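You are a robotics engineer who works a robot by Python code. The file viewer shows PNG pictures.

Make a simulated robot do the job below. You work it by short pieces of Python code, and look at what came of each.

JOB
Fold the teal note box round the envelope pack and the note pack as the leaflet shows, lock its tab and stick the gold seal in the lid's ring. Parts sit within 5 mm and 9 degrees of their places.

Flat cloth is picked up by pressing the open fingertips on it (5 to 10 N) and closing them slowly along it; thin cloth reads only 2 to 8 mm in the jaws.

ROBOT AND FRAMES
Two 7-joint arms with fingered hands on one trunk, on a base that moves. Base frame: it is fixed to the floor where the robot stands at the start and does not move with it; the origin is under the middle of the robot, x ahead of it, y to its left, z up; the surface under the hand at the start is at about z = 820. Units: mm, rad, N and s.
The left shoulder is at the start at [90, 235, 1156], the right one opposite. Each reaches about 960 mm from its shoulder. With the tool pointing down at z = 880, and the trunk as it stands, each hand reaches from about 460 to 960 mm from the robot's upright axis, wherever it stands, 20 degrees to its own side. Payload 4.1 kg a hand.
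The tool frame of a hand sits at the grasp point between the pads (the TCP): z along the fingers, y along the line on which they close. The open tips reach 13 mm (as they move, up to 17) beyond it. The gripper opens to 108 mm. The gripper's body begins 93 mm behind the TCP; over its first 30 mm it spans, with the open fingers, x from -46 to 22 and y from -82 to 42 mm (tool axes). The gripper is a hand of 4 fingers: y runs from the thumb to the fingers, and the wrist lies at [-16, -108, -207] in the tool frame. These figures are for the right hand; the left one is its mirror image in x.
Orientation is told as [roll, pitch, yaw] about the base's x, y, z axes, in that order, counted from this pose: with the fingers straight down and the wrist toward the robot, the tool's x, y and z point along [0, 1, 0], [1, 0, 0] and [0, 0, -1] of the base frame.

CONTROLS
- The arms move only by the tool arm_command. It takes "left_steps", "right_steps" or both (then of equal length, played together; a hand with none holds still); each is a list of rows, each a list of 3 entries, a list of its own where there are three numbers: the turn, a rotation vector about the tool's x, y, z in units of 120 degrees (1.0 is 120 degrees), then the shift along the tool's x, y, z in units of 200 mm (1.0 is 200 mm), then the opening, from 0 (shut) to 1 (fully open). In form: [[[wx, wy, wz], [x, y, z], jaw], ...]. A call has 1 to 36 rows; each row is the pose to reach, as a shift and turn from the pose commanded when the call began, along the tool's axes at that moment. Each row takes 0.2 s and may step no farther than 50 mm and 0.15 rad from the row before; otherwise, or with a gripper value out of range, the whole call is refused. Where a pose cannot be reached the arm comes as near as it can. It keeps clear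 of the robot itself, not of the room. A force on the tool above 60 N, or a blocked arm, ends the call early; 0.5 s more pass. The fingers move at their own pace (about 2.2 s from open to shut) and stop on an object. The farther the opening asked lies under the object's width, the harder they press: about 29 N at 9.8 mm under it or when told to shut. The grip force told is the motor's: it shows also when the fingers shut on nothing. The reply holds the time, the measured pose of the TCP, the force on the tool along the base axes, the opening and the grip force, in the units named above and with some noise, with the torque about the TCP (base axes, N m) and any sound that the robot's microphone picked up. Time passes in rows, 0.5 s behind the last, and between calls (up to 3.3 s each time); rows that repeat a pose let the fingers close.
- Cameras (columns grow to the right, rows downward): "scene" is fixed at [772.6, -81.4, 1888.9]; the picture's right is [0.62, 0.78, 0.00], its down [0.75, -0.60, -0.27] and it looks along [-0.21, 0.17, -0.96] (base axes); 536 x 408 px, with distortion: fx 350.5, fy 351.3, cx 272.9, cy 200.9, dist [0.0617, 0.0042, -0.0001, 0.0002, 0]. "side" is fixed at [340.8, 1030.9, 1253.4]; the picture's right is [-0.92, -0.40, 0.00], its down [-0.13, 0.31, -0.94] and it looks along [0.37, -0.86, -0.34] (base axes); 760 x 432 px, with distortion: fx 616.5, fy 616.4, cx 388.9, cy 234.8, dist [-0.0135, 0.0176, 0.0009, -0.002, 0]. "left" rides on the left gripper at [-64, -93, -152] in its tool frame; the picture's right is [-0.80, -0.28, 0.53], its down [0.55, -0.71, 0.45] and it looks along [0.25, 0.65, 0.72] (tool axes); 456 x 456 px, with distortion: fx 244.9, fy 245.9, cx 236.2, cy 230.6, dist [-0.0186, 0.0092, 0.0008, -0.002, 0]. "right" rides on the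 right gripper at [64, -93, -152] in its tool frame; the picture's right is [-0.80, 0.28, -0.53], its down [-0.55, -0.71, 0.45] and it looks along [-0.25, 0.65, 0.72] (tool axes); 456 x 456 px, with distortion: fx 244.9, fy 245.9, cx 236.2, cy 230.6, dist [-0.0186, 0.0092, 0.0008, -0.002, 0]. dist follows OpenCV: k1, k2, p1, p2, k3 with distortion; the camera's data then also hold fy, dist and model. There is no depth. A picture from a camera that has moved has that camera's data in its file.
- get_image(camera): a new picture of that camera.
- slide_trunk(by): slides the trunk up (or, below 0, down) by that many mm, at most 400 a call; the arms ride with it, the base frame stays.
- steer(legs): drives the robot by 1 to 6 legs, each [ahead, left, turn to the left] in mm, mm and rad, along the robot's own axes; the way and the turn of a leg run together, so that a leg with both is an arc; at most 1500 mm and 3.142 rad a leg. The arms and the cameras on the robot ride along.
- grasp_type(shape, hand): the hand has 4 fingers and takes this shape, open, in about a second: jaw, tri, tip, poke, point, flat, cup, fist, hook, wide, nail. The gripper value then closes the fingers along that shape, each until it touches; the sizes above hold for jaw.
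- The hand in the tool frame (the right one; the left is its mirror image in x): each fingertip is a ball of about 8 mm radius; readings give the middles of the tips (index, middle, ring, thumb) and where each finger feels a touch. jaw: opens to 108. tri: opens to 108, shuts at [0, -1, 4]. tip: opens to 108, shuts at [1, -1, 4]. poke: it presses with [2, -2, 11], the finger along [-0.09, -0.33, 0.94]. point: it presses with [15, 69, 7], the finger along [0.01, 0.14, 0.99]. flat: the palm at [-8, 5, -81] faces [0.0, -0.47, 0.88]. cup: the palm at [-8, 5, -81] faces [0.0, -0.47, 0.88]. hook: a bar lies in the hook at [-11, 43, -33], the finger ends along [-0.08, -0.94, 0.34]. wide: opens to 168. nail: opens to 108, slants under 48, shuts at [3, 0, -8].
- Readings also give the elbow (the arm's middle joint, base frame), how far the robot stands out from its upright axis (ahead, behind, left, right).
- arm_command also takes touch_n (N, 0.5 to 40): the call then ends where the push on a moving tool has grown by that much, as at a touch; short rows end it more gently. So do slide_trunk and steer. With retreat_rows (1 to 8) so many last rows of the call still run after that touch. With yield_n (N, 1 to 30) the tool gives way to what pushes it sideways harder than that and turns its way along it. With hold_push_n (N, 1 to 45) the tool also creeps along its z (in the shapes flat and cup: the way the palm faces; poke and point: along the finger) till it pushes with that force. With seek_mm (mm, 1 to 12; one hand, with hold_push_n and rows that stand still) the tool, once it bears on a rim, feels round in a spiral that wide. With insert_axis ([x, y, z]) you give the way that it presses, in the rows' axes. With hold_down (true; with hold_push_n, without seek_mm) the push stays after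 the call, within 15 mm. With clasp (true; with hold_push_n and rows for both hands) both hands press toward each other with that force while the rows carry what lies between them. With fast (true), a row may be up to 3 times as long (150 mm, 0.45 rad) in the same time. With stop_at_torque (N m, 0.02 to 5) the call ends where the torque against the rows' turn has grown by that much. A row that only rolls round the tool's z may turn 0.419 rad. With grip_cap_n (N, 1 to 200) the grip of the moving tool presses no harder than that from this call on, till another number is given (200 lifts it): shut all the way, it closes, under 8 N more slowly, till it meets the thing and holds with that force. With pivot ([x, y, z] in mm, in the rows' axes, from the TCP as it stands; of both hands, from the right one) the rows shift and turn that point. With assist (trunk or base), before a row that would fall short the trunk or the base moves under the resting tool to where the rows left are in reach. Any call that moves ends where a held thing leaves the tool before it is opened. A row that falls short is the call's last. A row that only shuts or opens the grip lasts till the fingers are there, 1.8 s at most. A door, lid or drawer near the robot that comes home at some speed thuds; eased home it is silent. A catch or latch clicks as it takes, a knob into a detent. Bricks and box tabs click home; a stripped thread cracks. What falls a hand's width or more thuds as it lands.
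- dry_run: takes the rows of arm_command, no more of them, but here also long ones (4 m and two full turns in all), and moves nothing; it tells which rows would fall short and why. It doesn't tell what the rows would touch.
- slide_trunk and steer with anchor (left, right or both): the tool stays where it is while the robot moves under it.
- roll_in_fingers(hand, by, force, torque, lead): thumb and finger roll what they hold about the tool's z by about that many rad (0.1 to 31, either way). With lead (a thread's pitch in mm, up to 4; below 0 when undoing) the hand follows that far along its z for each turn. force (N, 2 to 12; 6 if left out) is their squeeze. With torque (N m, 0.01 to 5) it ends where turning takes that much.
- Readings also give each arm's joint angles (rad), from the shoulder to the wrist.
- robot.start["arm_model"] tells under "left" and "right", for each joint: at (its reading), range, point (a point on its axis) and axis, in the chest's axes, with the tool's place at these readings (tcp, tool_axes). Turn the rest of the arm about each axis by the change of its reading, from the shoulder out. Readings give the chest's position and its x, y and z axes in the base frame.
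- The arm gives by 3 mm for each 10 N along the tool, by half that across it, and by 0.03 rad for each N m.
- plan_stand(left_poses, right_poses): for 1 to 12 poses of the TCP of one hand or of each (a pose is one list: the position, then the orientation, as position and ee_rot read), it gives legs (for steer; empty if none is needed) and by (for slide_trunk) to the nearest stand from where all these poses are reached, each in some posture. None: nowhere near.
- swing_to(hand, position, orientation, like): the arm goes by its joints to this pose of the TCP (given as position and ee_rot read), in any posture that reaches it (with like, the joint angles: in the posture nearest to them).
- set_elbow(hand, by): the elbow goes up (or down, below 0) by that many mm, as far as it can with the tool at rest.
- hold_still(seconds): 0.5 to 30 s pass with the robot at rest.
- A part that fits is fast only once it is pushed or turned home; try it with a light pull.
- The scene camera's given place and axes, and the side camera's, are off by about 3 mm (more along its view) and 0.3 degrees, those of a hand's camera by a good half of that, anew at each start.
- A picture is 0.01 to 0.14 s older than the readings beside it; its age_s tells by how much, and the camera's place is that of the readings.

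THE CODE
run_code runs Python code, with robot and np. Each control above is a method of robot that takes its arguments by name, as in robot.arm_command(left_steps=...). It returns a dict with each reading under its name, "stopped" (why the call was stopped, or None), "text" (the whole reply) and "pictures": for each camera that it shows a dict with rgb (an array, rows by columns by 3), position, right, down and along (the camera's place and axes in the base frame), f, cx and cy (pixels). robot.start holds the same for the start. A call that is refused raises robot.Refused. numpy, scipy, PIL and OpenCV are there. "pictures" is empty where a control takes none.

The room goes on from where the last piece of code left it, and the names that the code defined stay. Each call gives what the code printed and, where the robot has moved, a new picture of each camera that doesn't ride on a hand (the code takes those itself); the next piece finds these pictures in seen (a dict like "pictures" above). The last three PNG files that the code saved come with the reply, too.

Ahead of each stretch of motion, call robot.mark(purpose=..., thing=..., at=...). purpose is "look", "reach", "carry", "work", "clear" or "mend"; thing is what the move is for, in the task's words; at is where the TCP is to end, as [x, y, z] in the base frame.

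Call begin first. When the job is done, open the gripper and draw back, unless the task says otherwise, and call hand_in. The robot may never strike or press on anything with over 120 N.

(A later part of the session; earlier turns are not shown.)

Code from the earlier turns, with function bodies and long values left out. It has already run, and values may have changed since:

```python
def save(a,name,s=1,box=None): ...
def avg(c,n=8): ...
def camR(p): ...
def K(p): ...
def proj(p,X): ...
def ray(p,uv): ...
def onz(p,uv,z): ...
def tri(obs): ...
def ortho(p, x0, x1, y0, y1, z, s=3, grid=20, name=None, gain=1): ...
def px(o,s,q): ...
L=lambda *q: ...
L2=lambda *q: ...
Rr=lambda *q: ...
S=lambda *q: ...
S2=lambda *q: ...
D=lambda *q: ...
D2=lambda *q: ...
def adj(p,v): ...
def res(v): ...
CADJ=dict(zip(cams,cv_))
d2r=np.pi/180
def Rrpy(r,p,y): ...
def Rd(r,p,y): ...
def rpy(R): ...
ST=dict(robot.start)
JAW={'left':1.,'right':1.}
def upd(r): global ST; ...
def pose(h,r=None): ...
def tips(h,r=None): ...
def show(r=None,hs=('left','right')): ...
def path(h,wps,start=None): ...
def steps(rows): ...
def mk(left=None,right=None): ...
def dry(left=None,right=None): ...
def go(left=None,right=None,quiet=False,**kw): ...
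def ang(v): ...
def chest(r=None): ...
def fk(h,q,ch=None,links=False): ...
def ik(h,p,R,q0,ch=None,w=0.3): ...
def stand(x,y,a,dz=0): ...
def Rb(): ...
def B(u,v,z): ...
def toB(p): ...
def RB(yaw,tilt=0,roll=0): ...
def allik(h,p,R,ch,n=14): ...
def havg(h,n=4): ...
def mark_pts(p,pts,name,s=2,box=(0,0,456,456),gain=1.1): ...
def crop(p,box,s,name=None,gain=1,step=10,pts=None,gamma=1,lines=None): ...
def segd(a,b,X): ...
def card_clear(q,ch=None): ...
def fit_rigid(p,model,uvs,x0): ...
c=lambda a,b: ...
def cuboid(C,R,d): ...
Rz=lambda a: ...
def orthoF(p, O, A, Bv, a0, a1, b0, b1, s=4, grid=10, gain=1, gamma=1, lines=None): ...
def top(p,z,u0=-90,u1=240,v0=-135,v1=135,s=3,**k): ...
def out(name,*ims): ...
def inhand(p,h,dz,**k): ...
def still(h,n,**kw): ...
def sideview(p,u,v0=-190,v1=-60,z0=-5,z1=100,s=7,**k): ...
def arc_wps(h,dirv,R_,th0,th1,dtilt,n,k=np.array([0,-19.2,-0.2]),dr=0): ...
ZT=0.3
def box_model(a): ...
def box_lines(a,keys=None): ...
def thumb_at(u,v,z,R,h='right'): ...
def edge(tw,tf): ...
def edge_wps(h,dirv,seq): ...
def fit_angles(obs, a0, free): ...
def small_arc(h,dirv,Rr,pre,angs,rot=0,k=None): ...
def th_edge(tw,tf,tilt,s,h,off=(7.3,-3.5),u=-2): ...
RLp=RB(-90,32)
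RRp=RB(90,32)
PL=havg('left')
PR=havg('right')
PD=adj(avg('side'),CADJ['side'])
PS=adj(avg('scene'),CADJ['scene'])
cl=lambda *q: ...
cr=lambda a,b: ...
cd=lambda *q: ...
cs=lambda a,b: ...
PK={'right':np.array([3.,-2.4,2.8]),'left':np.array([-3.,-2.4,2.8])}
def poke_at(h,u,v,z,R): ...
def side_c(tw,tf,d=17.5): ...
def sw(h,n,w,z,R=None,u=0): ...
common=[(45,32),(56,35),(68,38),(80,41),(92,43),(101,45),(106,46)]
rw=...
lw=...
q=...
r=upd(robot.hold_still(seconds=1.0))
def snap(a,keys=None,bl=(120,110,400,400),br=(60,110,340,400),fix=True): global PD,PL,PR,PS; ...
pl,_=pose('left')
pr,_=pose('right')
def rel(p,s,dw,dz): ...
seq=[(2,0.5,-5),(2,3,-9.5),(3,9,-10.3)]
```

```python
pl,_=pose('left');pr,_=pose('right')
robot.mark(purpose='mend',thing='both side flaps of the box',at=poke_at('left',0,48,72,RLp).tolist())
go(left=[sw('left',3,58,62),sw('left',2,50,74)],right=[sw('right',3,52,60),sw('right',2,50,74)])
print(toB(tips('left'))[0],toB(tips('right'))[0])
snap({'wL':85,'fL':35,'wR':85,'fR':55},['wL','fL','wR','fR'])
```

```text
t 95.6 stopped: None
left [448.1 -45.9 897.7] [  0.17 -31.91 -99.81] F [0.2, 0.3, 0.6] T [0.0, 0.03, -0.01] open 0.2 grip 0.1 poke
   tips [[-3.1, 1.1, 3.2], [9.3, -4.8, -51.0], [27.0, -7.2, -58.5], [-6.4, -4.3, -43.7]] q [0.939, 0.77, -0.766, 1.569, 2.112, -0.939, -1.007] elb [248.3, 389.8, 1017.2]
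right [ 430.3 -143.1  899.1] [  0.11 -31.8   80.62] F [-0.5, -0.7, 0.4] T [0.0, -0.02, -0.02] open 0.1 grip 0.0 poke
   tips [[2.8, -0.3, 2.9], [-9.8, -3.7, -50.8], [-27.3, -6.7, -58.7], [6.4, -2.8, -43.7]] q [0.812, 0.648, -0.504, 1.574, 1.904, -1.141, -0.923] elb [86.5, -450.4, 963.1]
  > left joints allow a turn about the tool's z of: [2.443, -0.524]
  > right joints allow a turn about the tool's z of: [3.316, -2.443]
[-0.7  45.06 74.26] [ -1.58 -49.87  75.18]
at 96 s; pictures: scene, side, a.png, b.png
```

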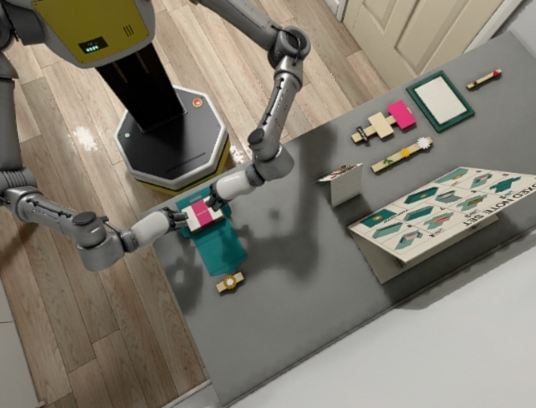

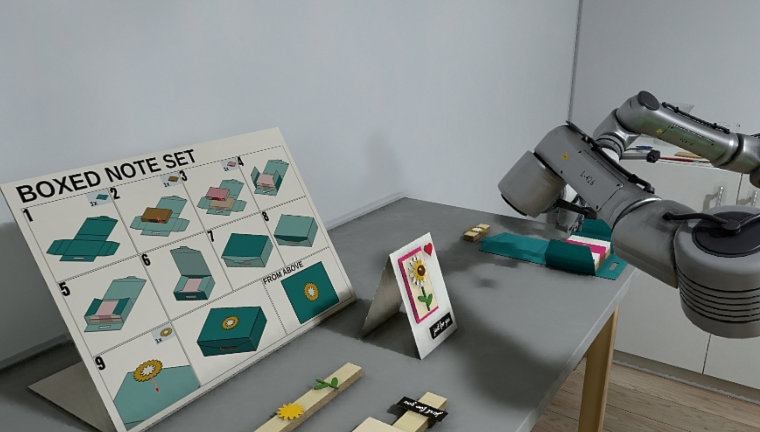

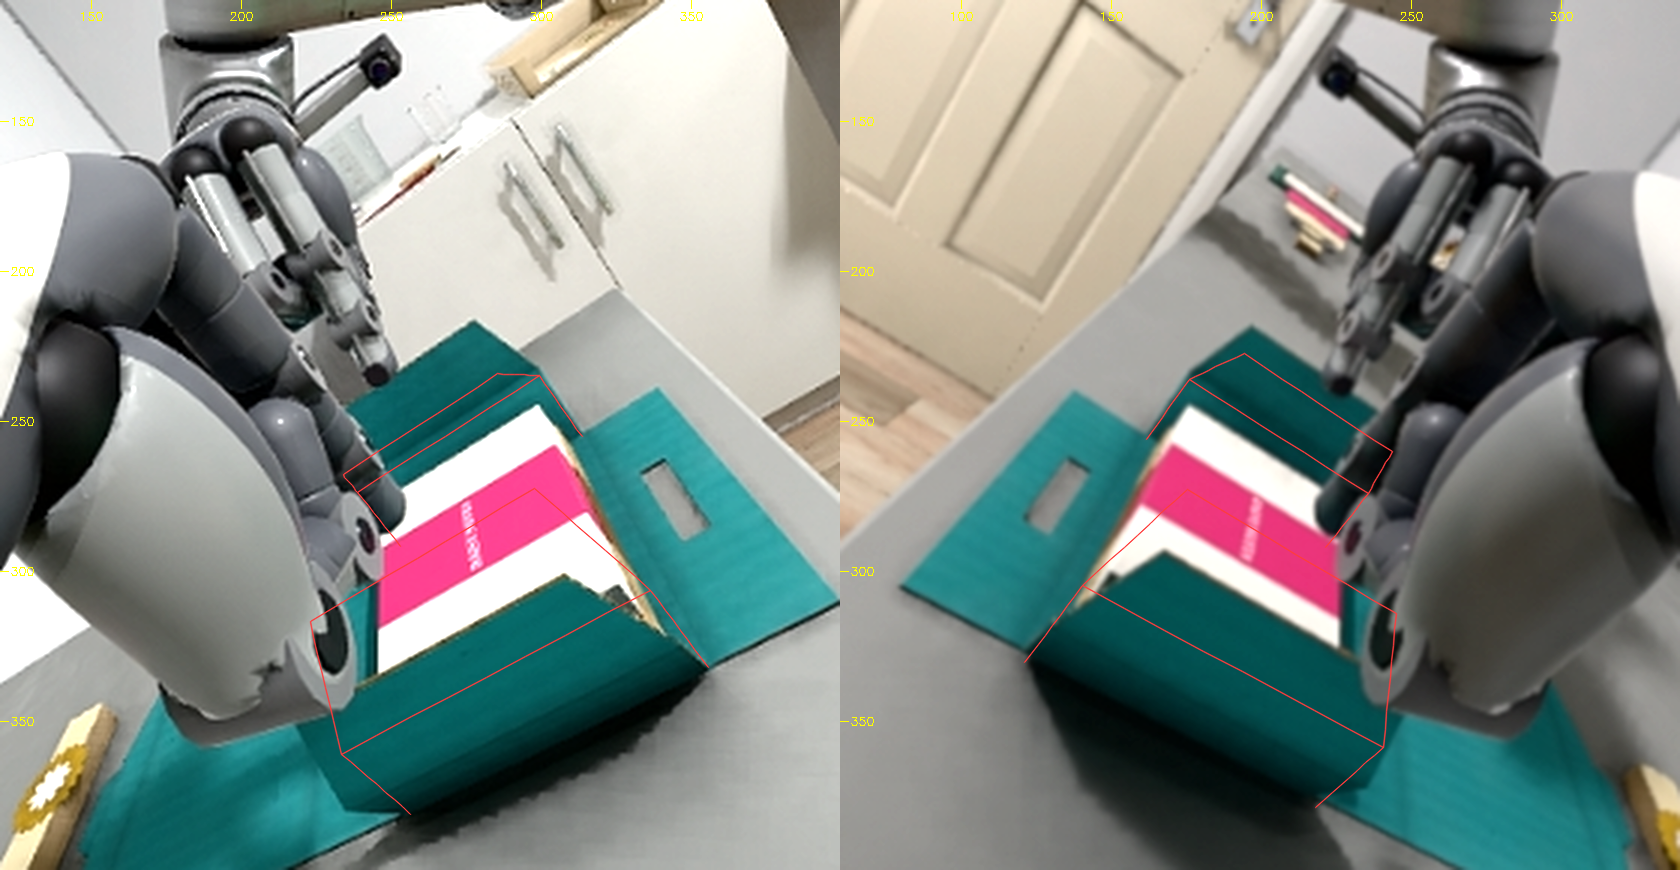

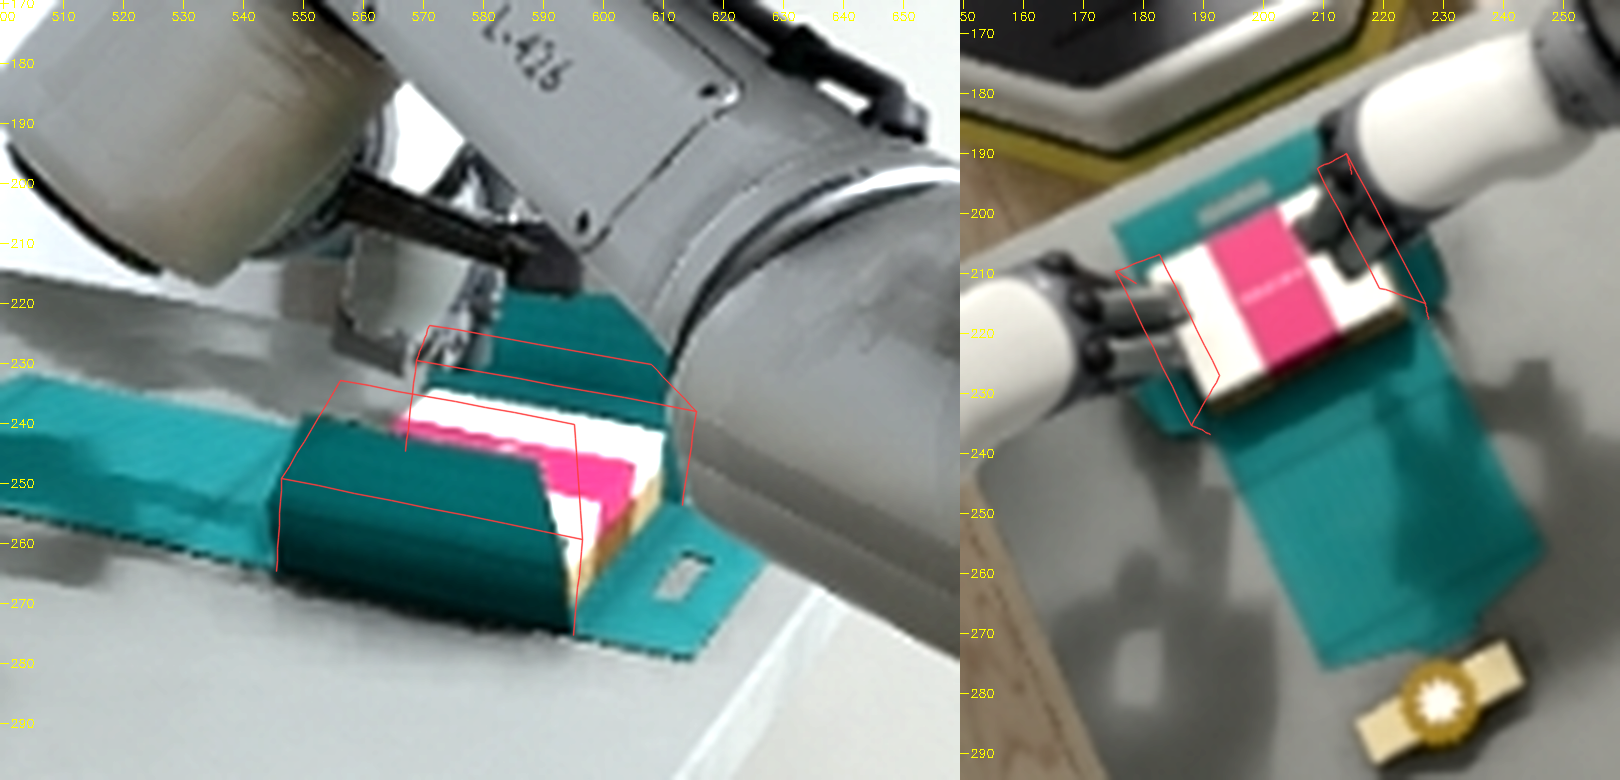

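```python
cl=lambda *q:px((120,110),3,q); cr=lambda a,b:px((60,110),3,(a-840,b)); cd=lambda *q:px((500,170),6,q)
print(fit_angles([(PL,cl(565,575),'fL',2),(PL,cl(670,640),'fL',3),(PL,cl(345,808),'fL',0),(PR,cr(1251,326),'fL',2),(PR,cr(1192,369),'fL',3),(PD,cd(539,461),'fL',2),(PD,cd(300,414),'fL',1)],{'wL':50,'fL':30},['wL','fL']))
print(fit_angles([(PL,cl(475,320),'fR',2),(PL,cl(537,369),'fR',3),(PR,cr(1165,550),'fR',2),(PR,cr(1062,622),'fR',3),(PR,cr(1370,785),'fR',0),(PD,cd(610,295),'fR',2)],{'wR':50,'fR':30},['wR','fR']))
A_={'wL':50,'fL':32,'wR':50,'fR':36}
snap(A_,['wL','fL','wR','fR'],fix=False)
```

```text
({'wL': np.float64(61.6), 'fL': np.float64(19.1)}, array([ 0.2,  0.2,  2.5, -0.7,  1. , -0.9,  1.2, -0.4, -0.6,  2. ,  0.4, -0.6,  0.5, -0.4]))
({'wR': np.float64(65.5), 'fR': np.float64(21.4)}, array([-1. ,  0.6,  0.3,  0.7,  3.3, -0.1, -0.1,  0.4,  3.1,  0.9, 12.6,  1.8]))
at 96 s; pictures: a.png
```

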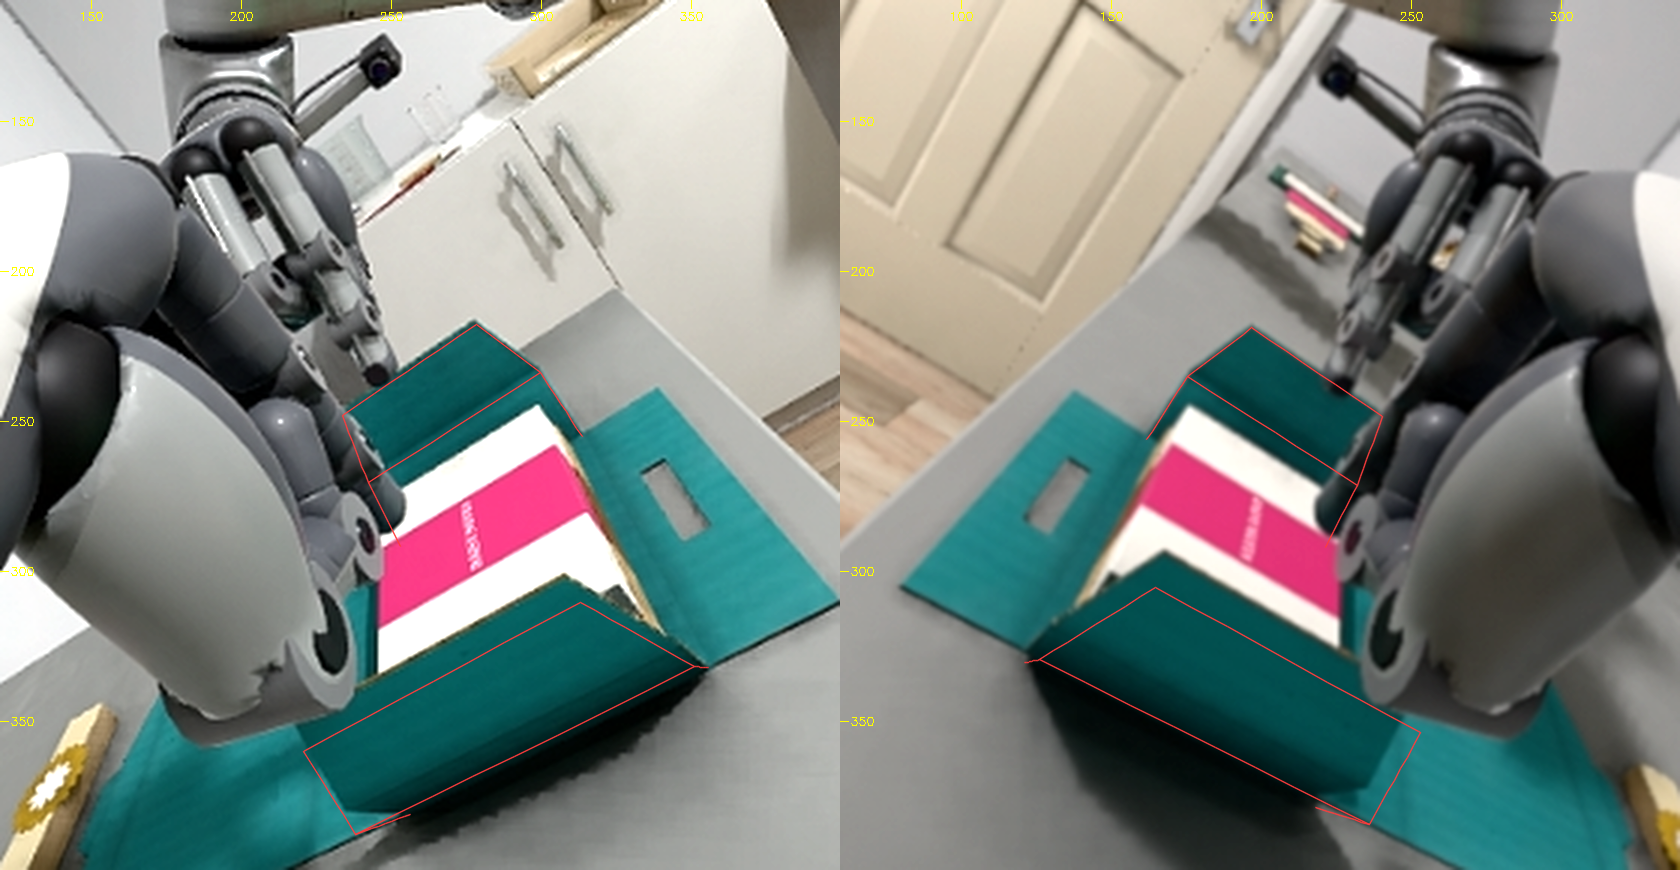

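```python
RLq=RB(-90,45);RRq=RB(90,45)
def face_c(tw,tf,d):
    a=(tw+tf)*d2r; return 62+31.5*np.cos(tw*d2r)+d*np.cos(a)+9.3*np.sin(a),ZT+31.5*np.sin(tw*d2r)+d*np.sin(a)-9.3*np.cos(a)
pts=[(4,100,74),(3,95,55),(2,*face_c(75,28,25)),(2,*face_c(92,40,26)),(2,*face_c(101,56,25)),(2,*face_c(101,76,22.5)),(2,35.5,36.2)]
print(np.round(pts,1))
PK={'right':np.array([2.7,-0.3,3.2]),'left':np.array([-2.7,-0.3,3.2])}
lw=[sw('left',n,w,z,RLq) for n,w,z in pts]; rw=[sw('right',n,w,z,RRq) for n,w,z in pts]
q=np.array(ST['left_joint angles'])
for w_ in lw: q,e=ik('left',w_[1],w_[2],q); print(q,round(e,1),card_clear(q),fk('left',q,links=True)[2][3:,2])
dry(left=lw,right=rw)
```

```text
[[  4.  100.   74. ]
 [  3.   95.   55. ]
 [  2.   73.6  57.2]
 [  2.   50.4  57.3]
 [  2.   36.6  49.6]
 [  2.   34.   41.7]
 [  2.   35.5  36.2]]
[ 0.79  0.75 -0.55  1.42  2.31 -1.1  -1.26] 0.0 [399, 305, 108, 108, 135] [976.83 982.44 967.72 960.  ]
[ 0.77  0.72 -0.56  1.39  2.3  -1.11 -1.29] 0.0 [397, 302, 103, 103, 134] [968.06 970.05 948.72 941.  ]
[ 0.79  0.7  -0.58  1.41  2.28 -1.07 -1.27] 0.0 [392, 297, 115, 115, 151] [966.91 969.84 950.89 943.18]
[ 0.8   0.67 -0.6   1.43  2.26 -1.03 -1.25] 0.0 [387, 291, 129, 129, 170] [965.07 968.46 951.04 943.33]
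[ 0.8   0.65 -0.62  1.42  2.25 -1.01 -1.25] 0.0 [383, 286, 138, 138, 180] [960.66 962.74 943.27 935.55]
[ 0.8   0.64 -0.62  1.4   2.24 -1.01 -1.27] 0.0 [383, 285, 137, 137, 181] [957.06 957.63 935.4  927.69]
[ 0.79  0.63 -0.62  1.39  2.24 -1.02 -1.28] 0.0 [383, 284, 135, 135, 179] [954.81 954.27 929.92 922.2 ]
{'left_steps': (17, array([18.27,  0.08])), 'right_steps': (17, array([17.12,  0.08]))}
every row is in reach
left fingertips at the last pose, as now bent (base frame): [[444.0, -57.0, 860.0], [464.0, -18.0, 894.0], [482.0, -14.0, 898.0], [447.0, -21.0, 889.0]]
right fingertips at the last pose, as now bent (base frame): [[433.0, -127.0, 858.0], [437.0, -169.0, 893.0], [454.0, -180.0, 897.0], [424.0, -161.0, 889.0]]
at 96 s; pictures: scene, side
```

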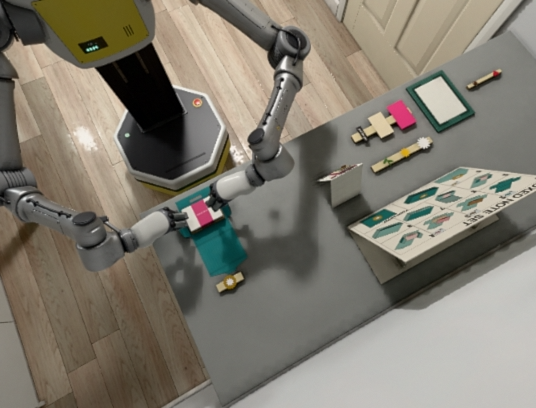

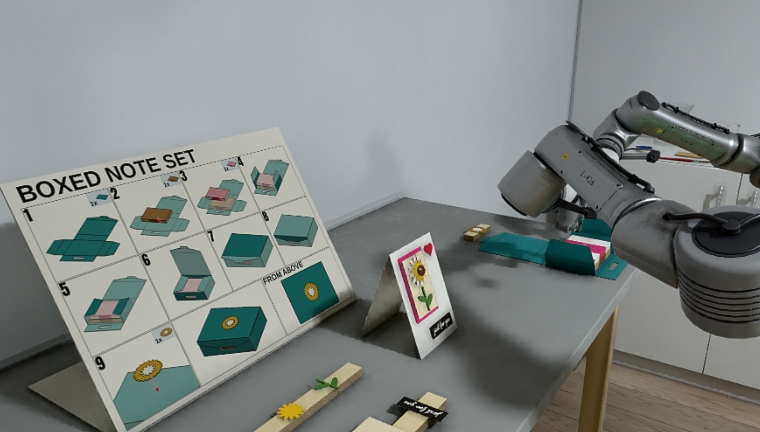

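```python
pts=[(4,99,74),(2,94,56),(2,*face_c(75,28,25)),(2,*face_c(92,40,26)),(2,*face_c(101,56,25)),(2,*face_c(101,76,22.5)),(2,35.5,36.2)]
lw=[sw('left',n,w,z,RLq if i>1 else RB(-90,38+3*i),u=-3) for i,(n,w,z) in enumerate(pts)]; rw=[sw('right',n,w,z,RRq if i>1 else RB(90,38+3*i),u=-3) for i,(n,w,z) in enumerate(pts)]
robot.mark(purpose='work',thing='both side flaps of the box',at=rw[-1][1].tolist())
go(left=lw,right=rw)
print(toB(tips('left'))[0],toB(tips('right'))[0])
snap({'wL':100,'fL':88,'wR':100,'fR':88},['wL','fL','wR','fR'])
```

```text
t 99.3 stopped: None
left [442.8 -57.  861. ] [  0.06 -44.63 -99.92] F [0.3, -1.6, 0.3] T [0.0, -0.01, -0.01] open 0.2 grip 0.1 poke
   tips [[-2.5, 2.2, 4.3], [9.3, -4.8, -51.0], [27.0, -7.2, -58.5], [-6.4, -4.3, -43.7]] q [0.785, 0.646, -0.62, 1.429, 2.236, -1.002, -1.265] elb [222.3, 369.8, 955.2]
right [ 432.2 -127.8  859.3] [ -0.29 -44.75  80.5 ] F [1.2, -0.7, 1.4] T [0.02, -0.01, 0.01] open 0.1 grip 0.0 poke
   tips [[2.1, 2.5, 4.4], [-9.8, -3.7, -50.8], [-27.3, -6.7, -58.7], [6.4, -2.8, -43.7]] q [0.693, 0.532, -0.403, 1.447, 2.021, -1.141, -1.169] elb [69.9, -423.0, 916.3]
  > left_touch: [[-1.8, -1.3, 8.8], -, -, -]
  > right_touch: [[2.2, -2.0, 9.3], -, -, -]
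  > left joints allow a turn about the tool's z of: [2.269, -0.698]
  > right joints allow a turn about the tool's z of: [0.698, -2.094]
[-3.47 31.27 38.18] [ -1.57 -30.85  36.63]
at 99 s; pictures: scene, side, a.png, b.png
```

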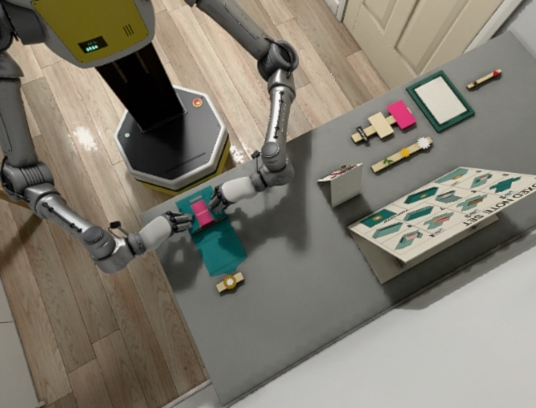

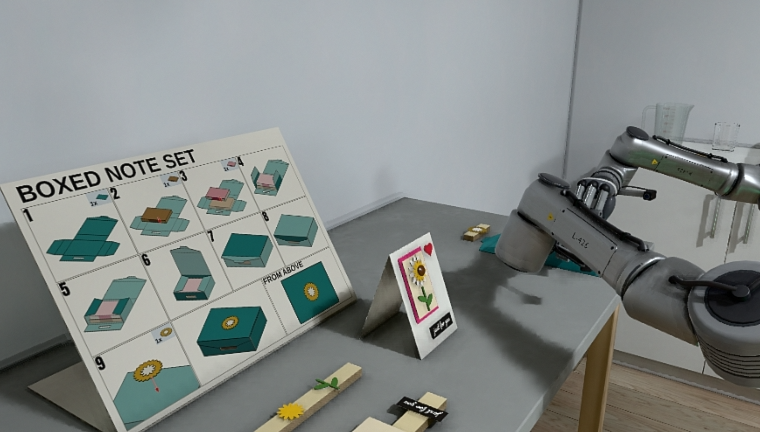

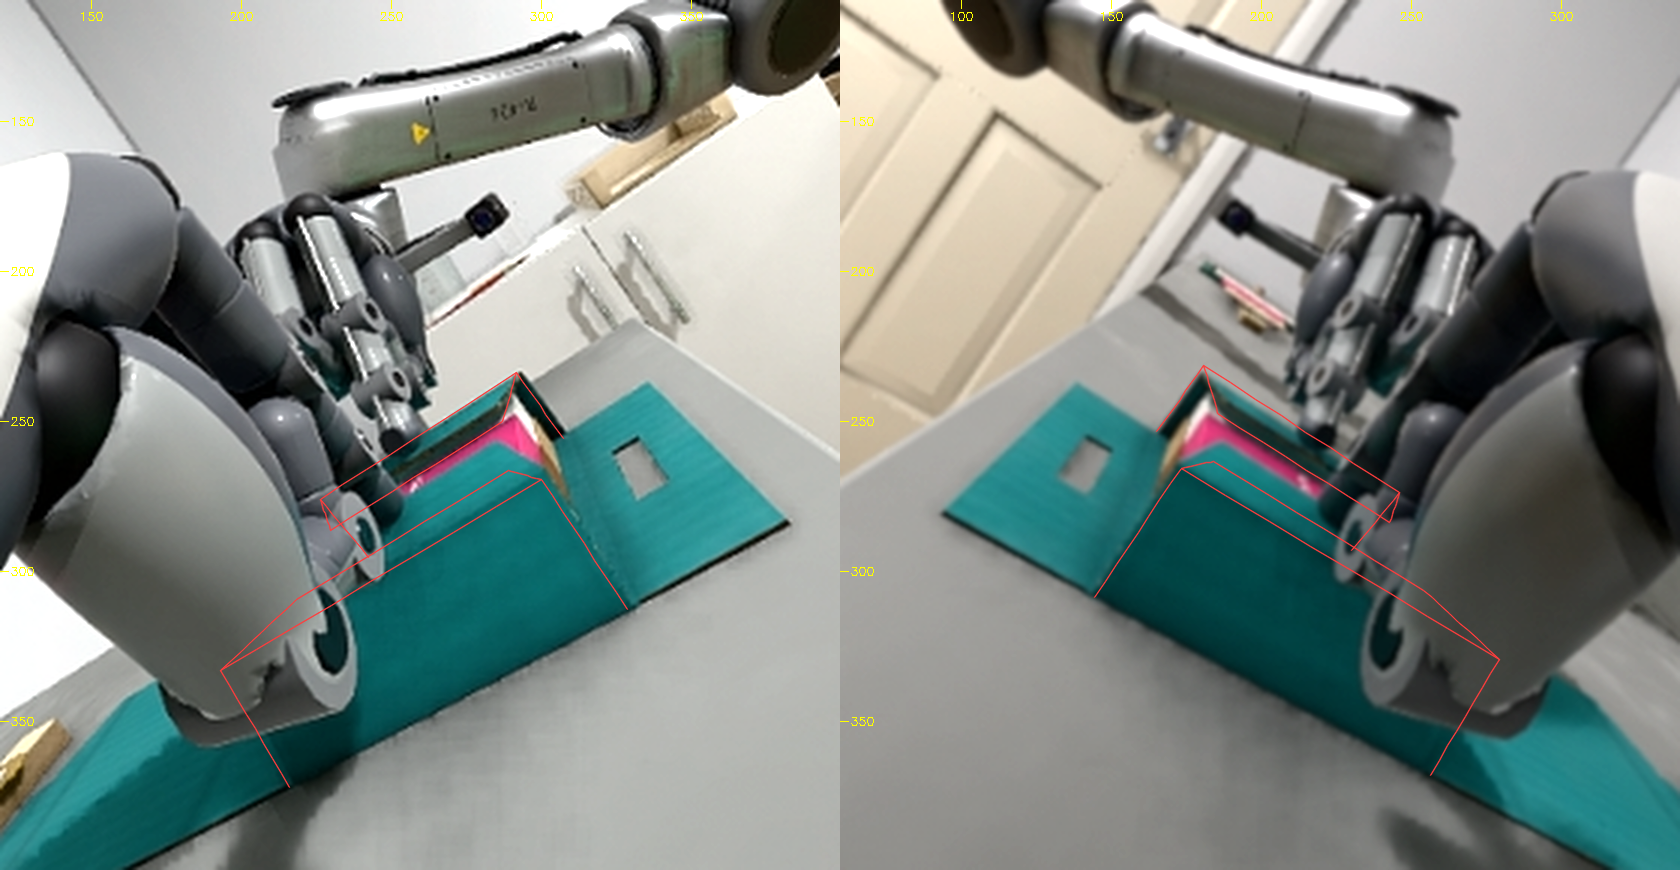

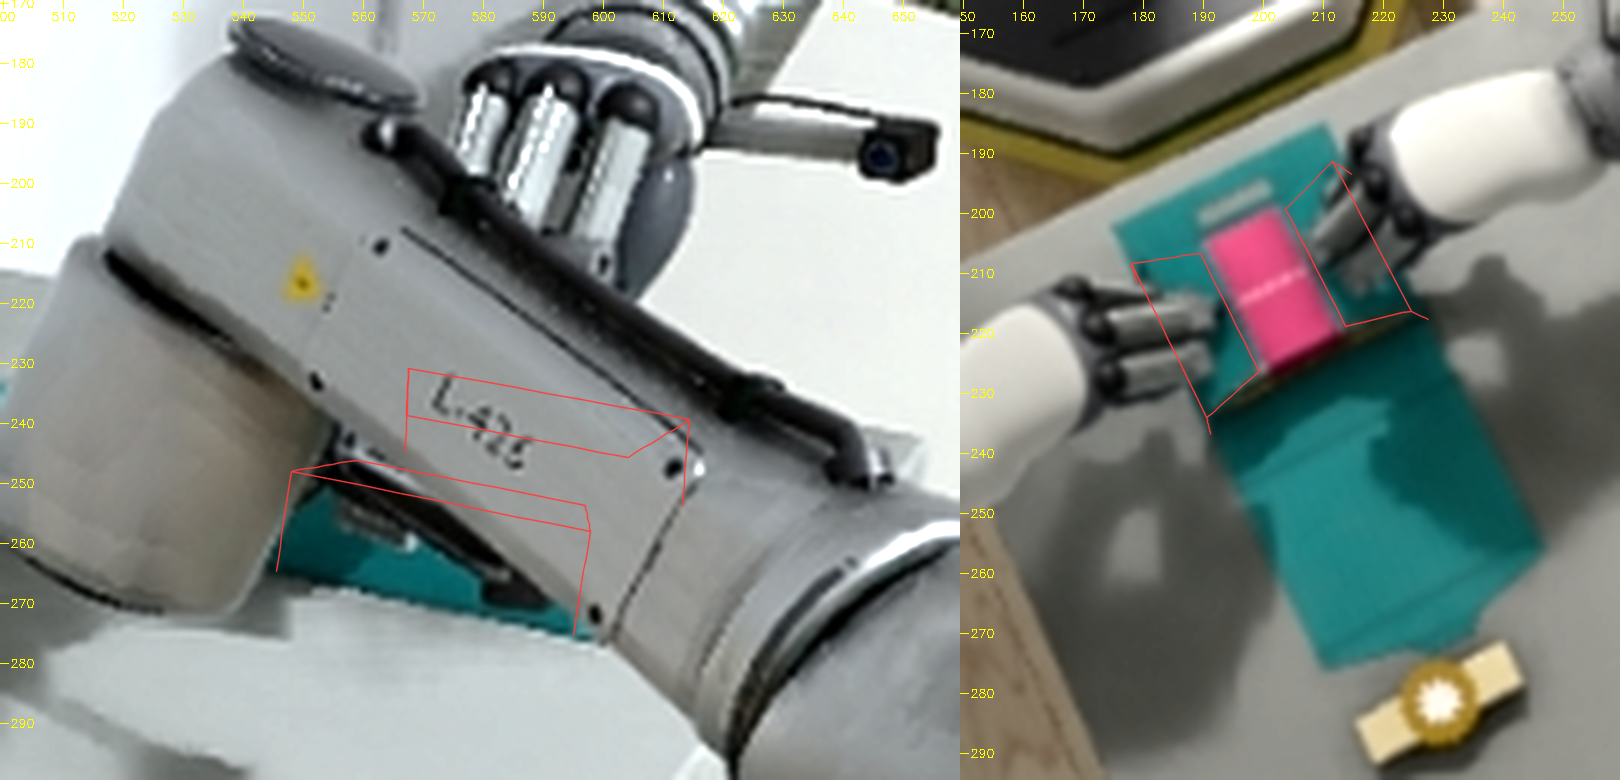

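```python
pl,_=pose('left');pr,_=pose('right')
robot.mark(purpose='work',thing='both side flaps of the box',at=rel(pr,-1,19,-4.3).tolist())
go(left=[(2,rel(pl,1,1.5,-4.6),None,None),(5,rel(pl,1,19,-5.3),None,None)],right=[(2,rel(pr,-1,1.5,-3.6),None,None),(5,rel(pr,-1,19,-4.3),None,None)])
print(toB(tips('left'))[0],toB(tips('right'))[0])
snap({'wL':70,'fL':116,'wR':70,'fR':116},['wL','fL','wR','fR'])
```

```text
t 101.2 stopped: None
left [447.5 -37.1 857.9] [  0.23 -45.03 -99.92] F [1.1, -1.5, 4.4] T [-0.05, 0.02, 0.0] open 0.2 grip 0.0 poke
   tips [[-2.7, -1.5, 3.5], [9.3, -4.8, -51.0], [27.0, -7.2, -58.5], [-6.4, -4.3, -43.7]] q [0.777, 0.665, -0.607, 1.405, 2.265, -1.037, -1.299] elb [218.3, 376.7, 957.0]
right [ 429.8 -145.8  857.3] [ -0.4  -44.86  80.39] F [-0.4, 0.7, 7.1] T [0.03, 0.01, -0.02] open 0.1 grip 0.2 poke
   tips [[3.4, 0.3, 2.9], [-9.8, -3.7, -50.8], [-27.3, -6.7, -58.7], [5.8, -4.3, -44.6]] q [0.684, 0.548, -0.379, 1.428, 2.04, -1.176, -1.19] elb [66.8, -428.4, 912.6]
  > left_touch: [[-2.5, -5.0, 6.0], -, -, -]
  > right_touch: [[3.6, -4.8, 5.7], -, -, -]
  > left joints allow a turn about the tool's z of: [2.094, -0.698]
  > right joints allow a turn about the tool's z of: [0.698, -2.094]
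[-2.37 54.85 33.06] [ -2.19 -51.6   34.14]
at 101 s; pictures: scene, side, a.png, b.png
```

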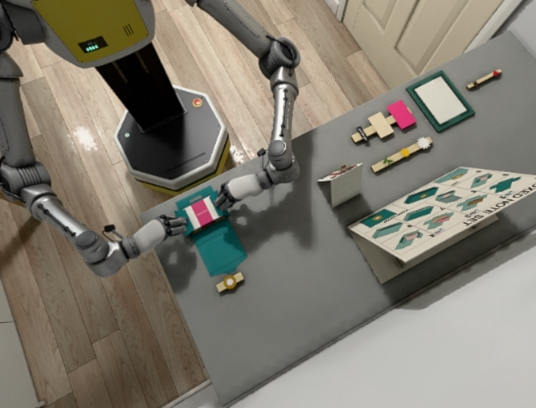

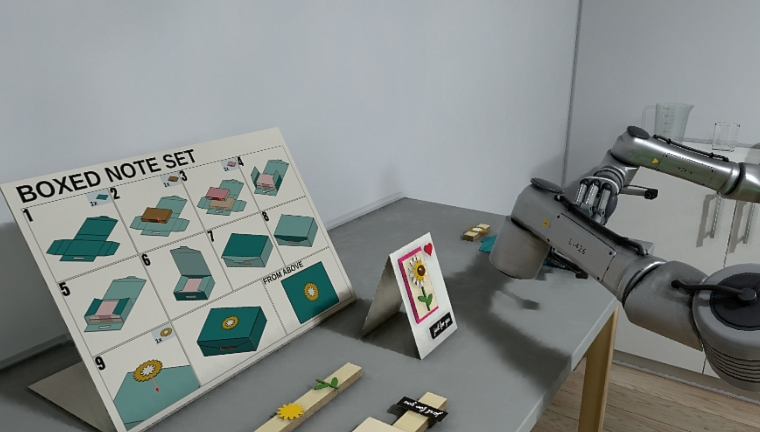

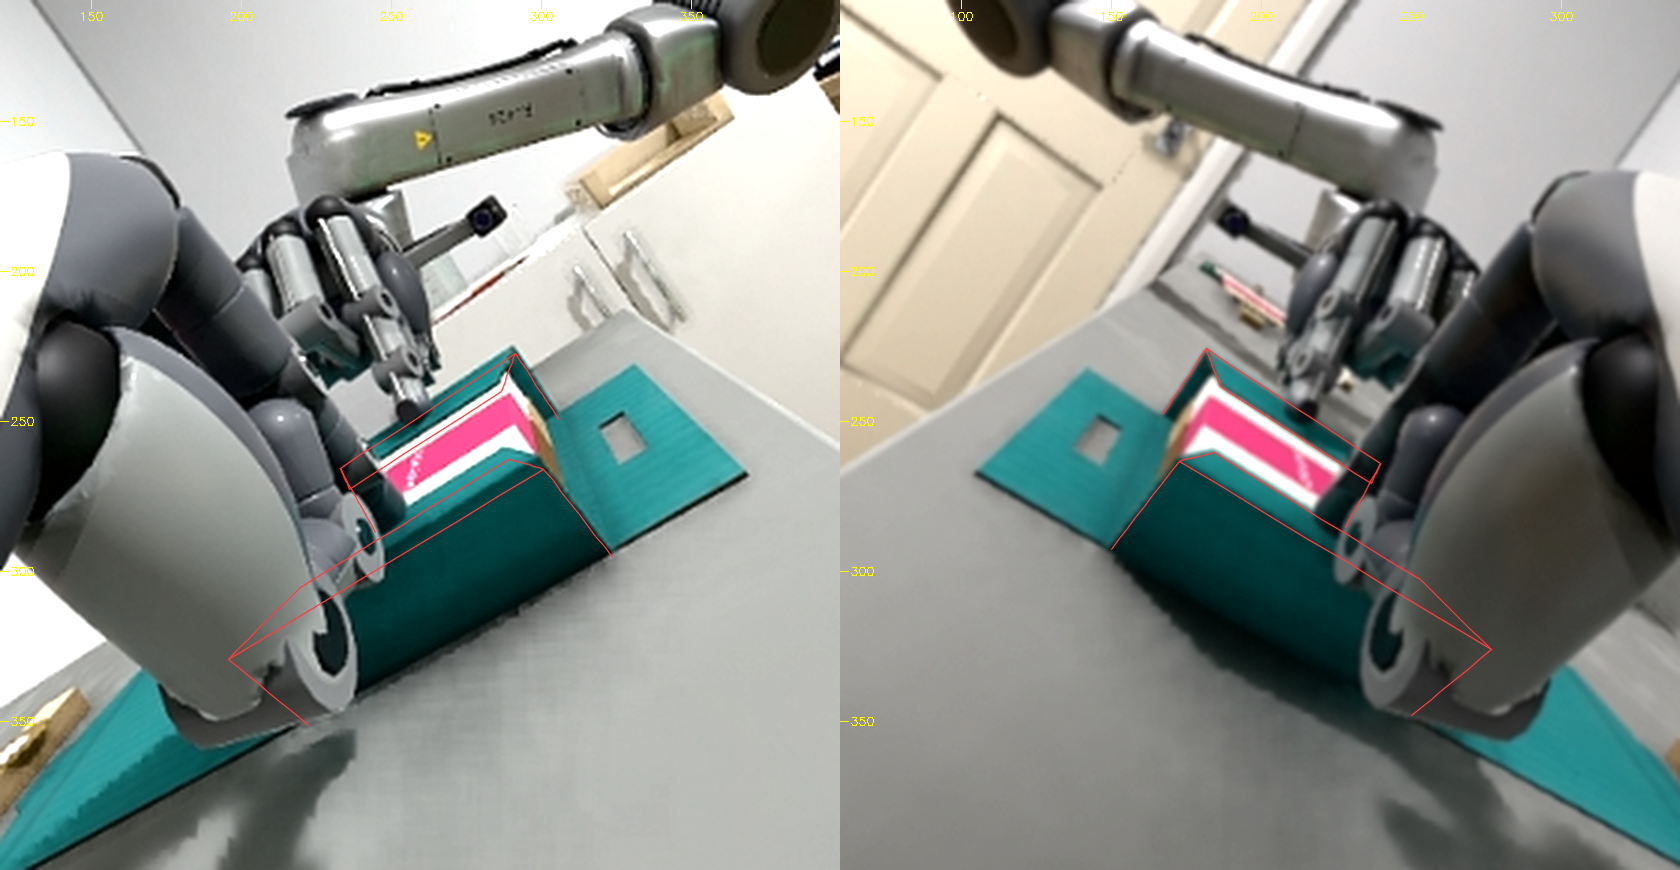

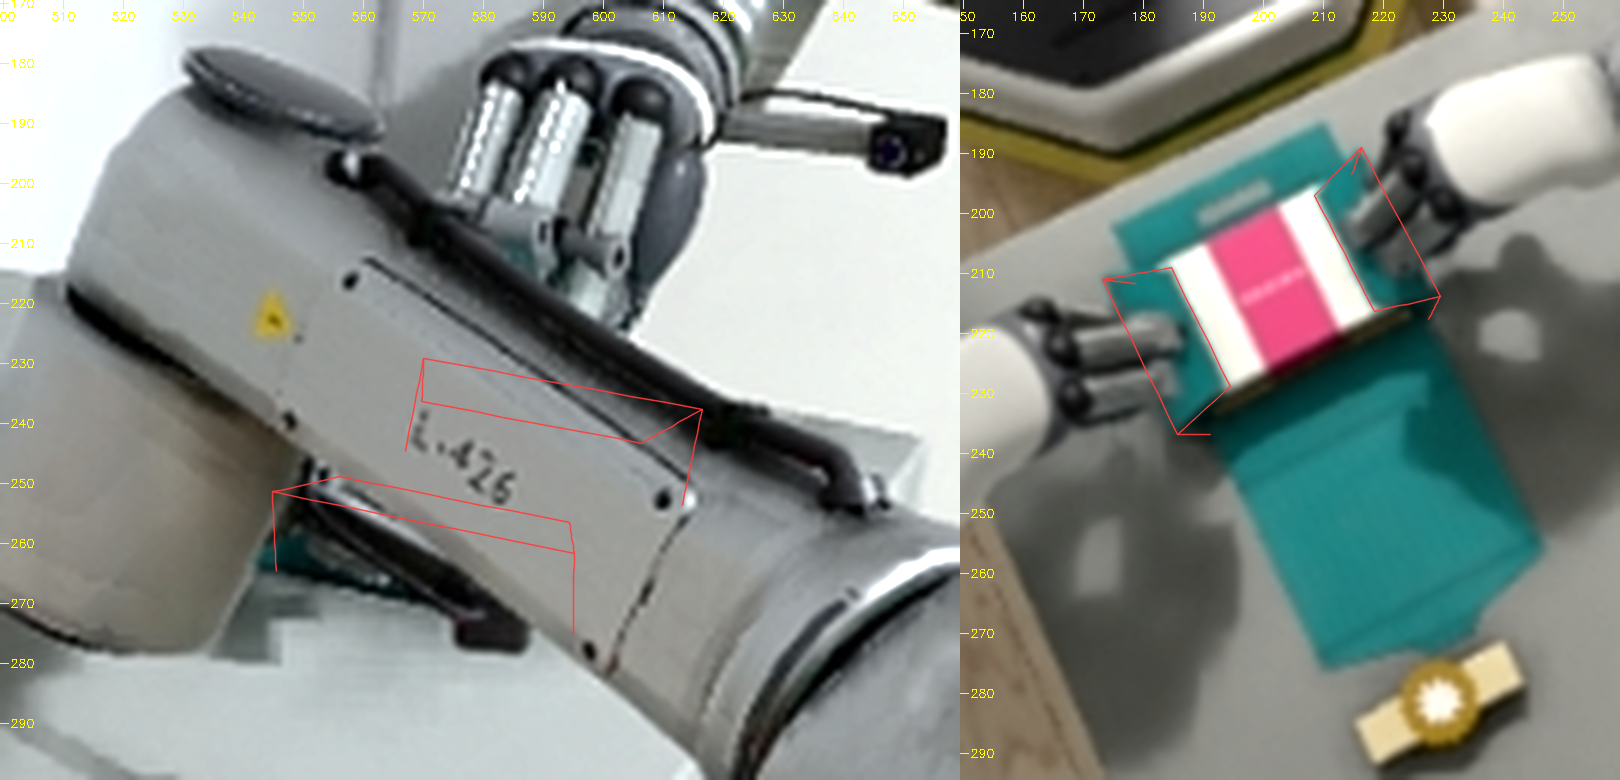

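```python
pl,_=pose('left')
RF=RB(0,10)
lw=[(4,pl+Rb()@[0,6,42],RB(-88,38),None),(7,B(-55,55,100),RB(-45,22),None),(8,B(-100,5,60),RF,None)]
dry(left=lw+[(4,B(-80,3,2),RF,None),(4,B(-40,3,35),RB(0,20),None)])
robot.mark(purpose='reach',thing='front wall of the box',at=B(-80,3,2).tolist())
go(left=lw)
upd(robot.grasp_type(shape='nail',hand='left')); JAW['left']=1.; show()
snap({'wL':63,'fL':68,'wR':70,'fR':116},bl=(170,100,450,400))
```

```text
{'left_steps': (27, array([20.03,  0.14]))}
every row is in reach
left fingertips at the last pose, as now bent (base frame): [[398.0, -84.0, 851.0], [379.0, -68.0, 900.0], [377.0, -50.0, 907.0], [379.0, -84.0, 894.0]]
t 106.5 stopped: None
left [339.1 -69.8 879.8] [ -0.11 -10.08 -10.08] F [0.4, 0.6, -0.3] T [0.03, -0.02, 0.01] open 0.2 grip 0.1 poke
   tips [[-2.4, -0.1, 3.1], [9.3, -4.8, -51.0], [27.0, -7.2, -58.5], [-6.4, -4.3, -43.7]] q [0.803, 0.387, -1.077, 2.192, 0.106, -1.908, 1.344] elb [214.8, 271.7, 909.5]
  > right_touch: [[2.1, -3.0, 6.8], -, -, -]
  > left joints allow a turn about the tool's z of: [4.887, -0.175]
t 107.4 stopped: None
left [339.1 -69.8 879.7] [  0.   -10.08 -10.08] F [-0.5, -0.2, -0.1] T [0.03, 0.01, 0.03] open 104.0 grip 0.1 nail
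   tips [[0.6, 58.7, 3.9], [9.3, -4.8, -51.0], [27.0, -7.2, -58.5], [8.1, -57.5, 3.2]] q [0.803, 0.387, -1.077, 2.192, 0.106, -1.909, 1.344] elb [214.8, 271.7, 909.5]
right [ 430.1 -147.9  857.5] [ -0.23 -44.92  80.39] F [-1.4, -1.3, 4.4] T [0.0, 0.02, 0.01] open 0.1 grip 0.1 poke
   tips [[1.8, 3.4, 4.3], [-9.8, -3.7, -50.8], [-27.3, -6.7, -58.7], [6.0, -2.9, -43.8]] q [0.684, 0.55, -0.379, 1.428, 2.04, -1.178, -1.19] elb [62.1, -430.8, 916.4]
  > right_touch: [[2.5, -1.8, 6.6], -, -, -]
at 107 s; pictures: scene, side, a.png, b.png
```

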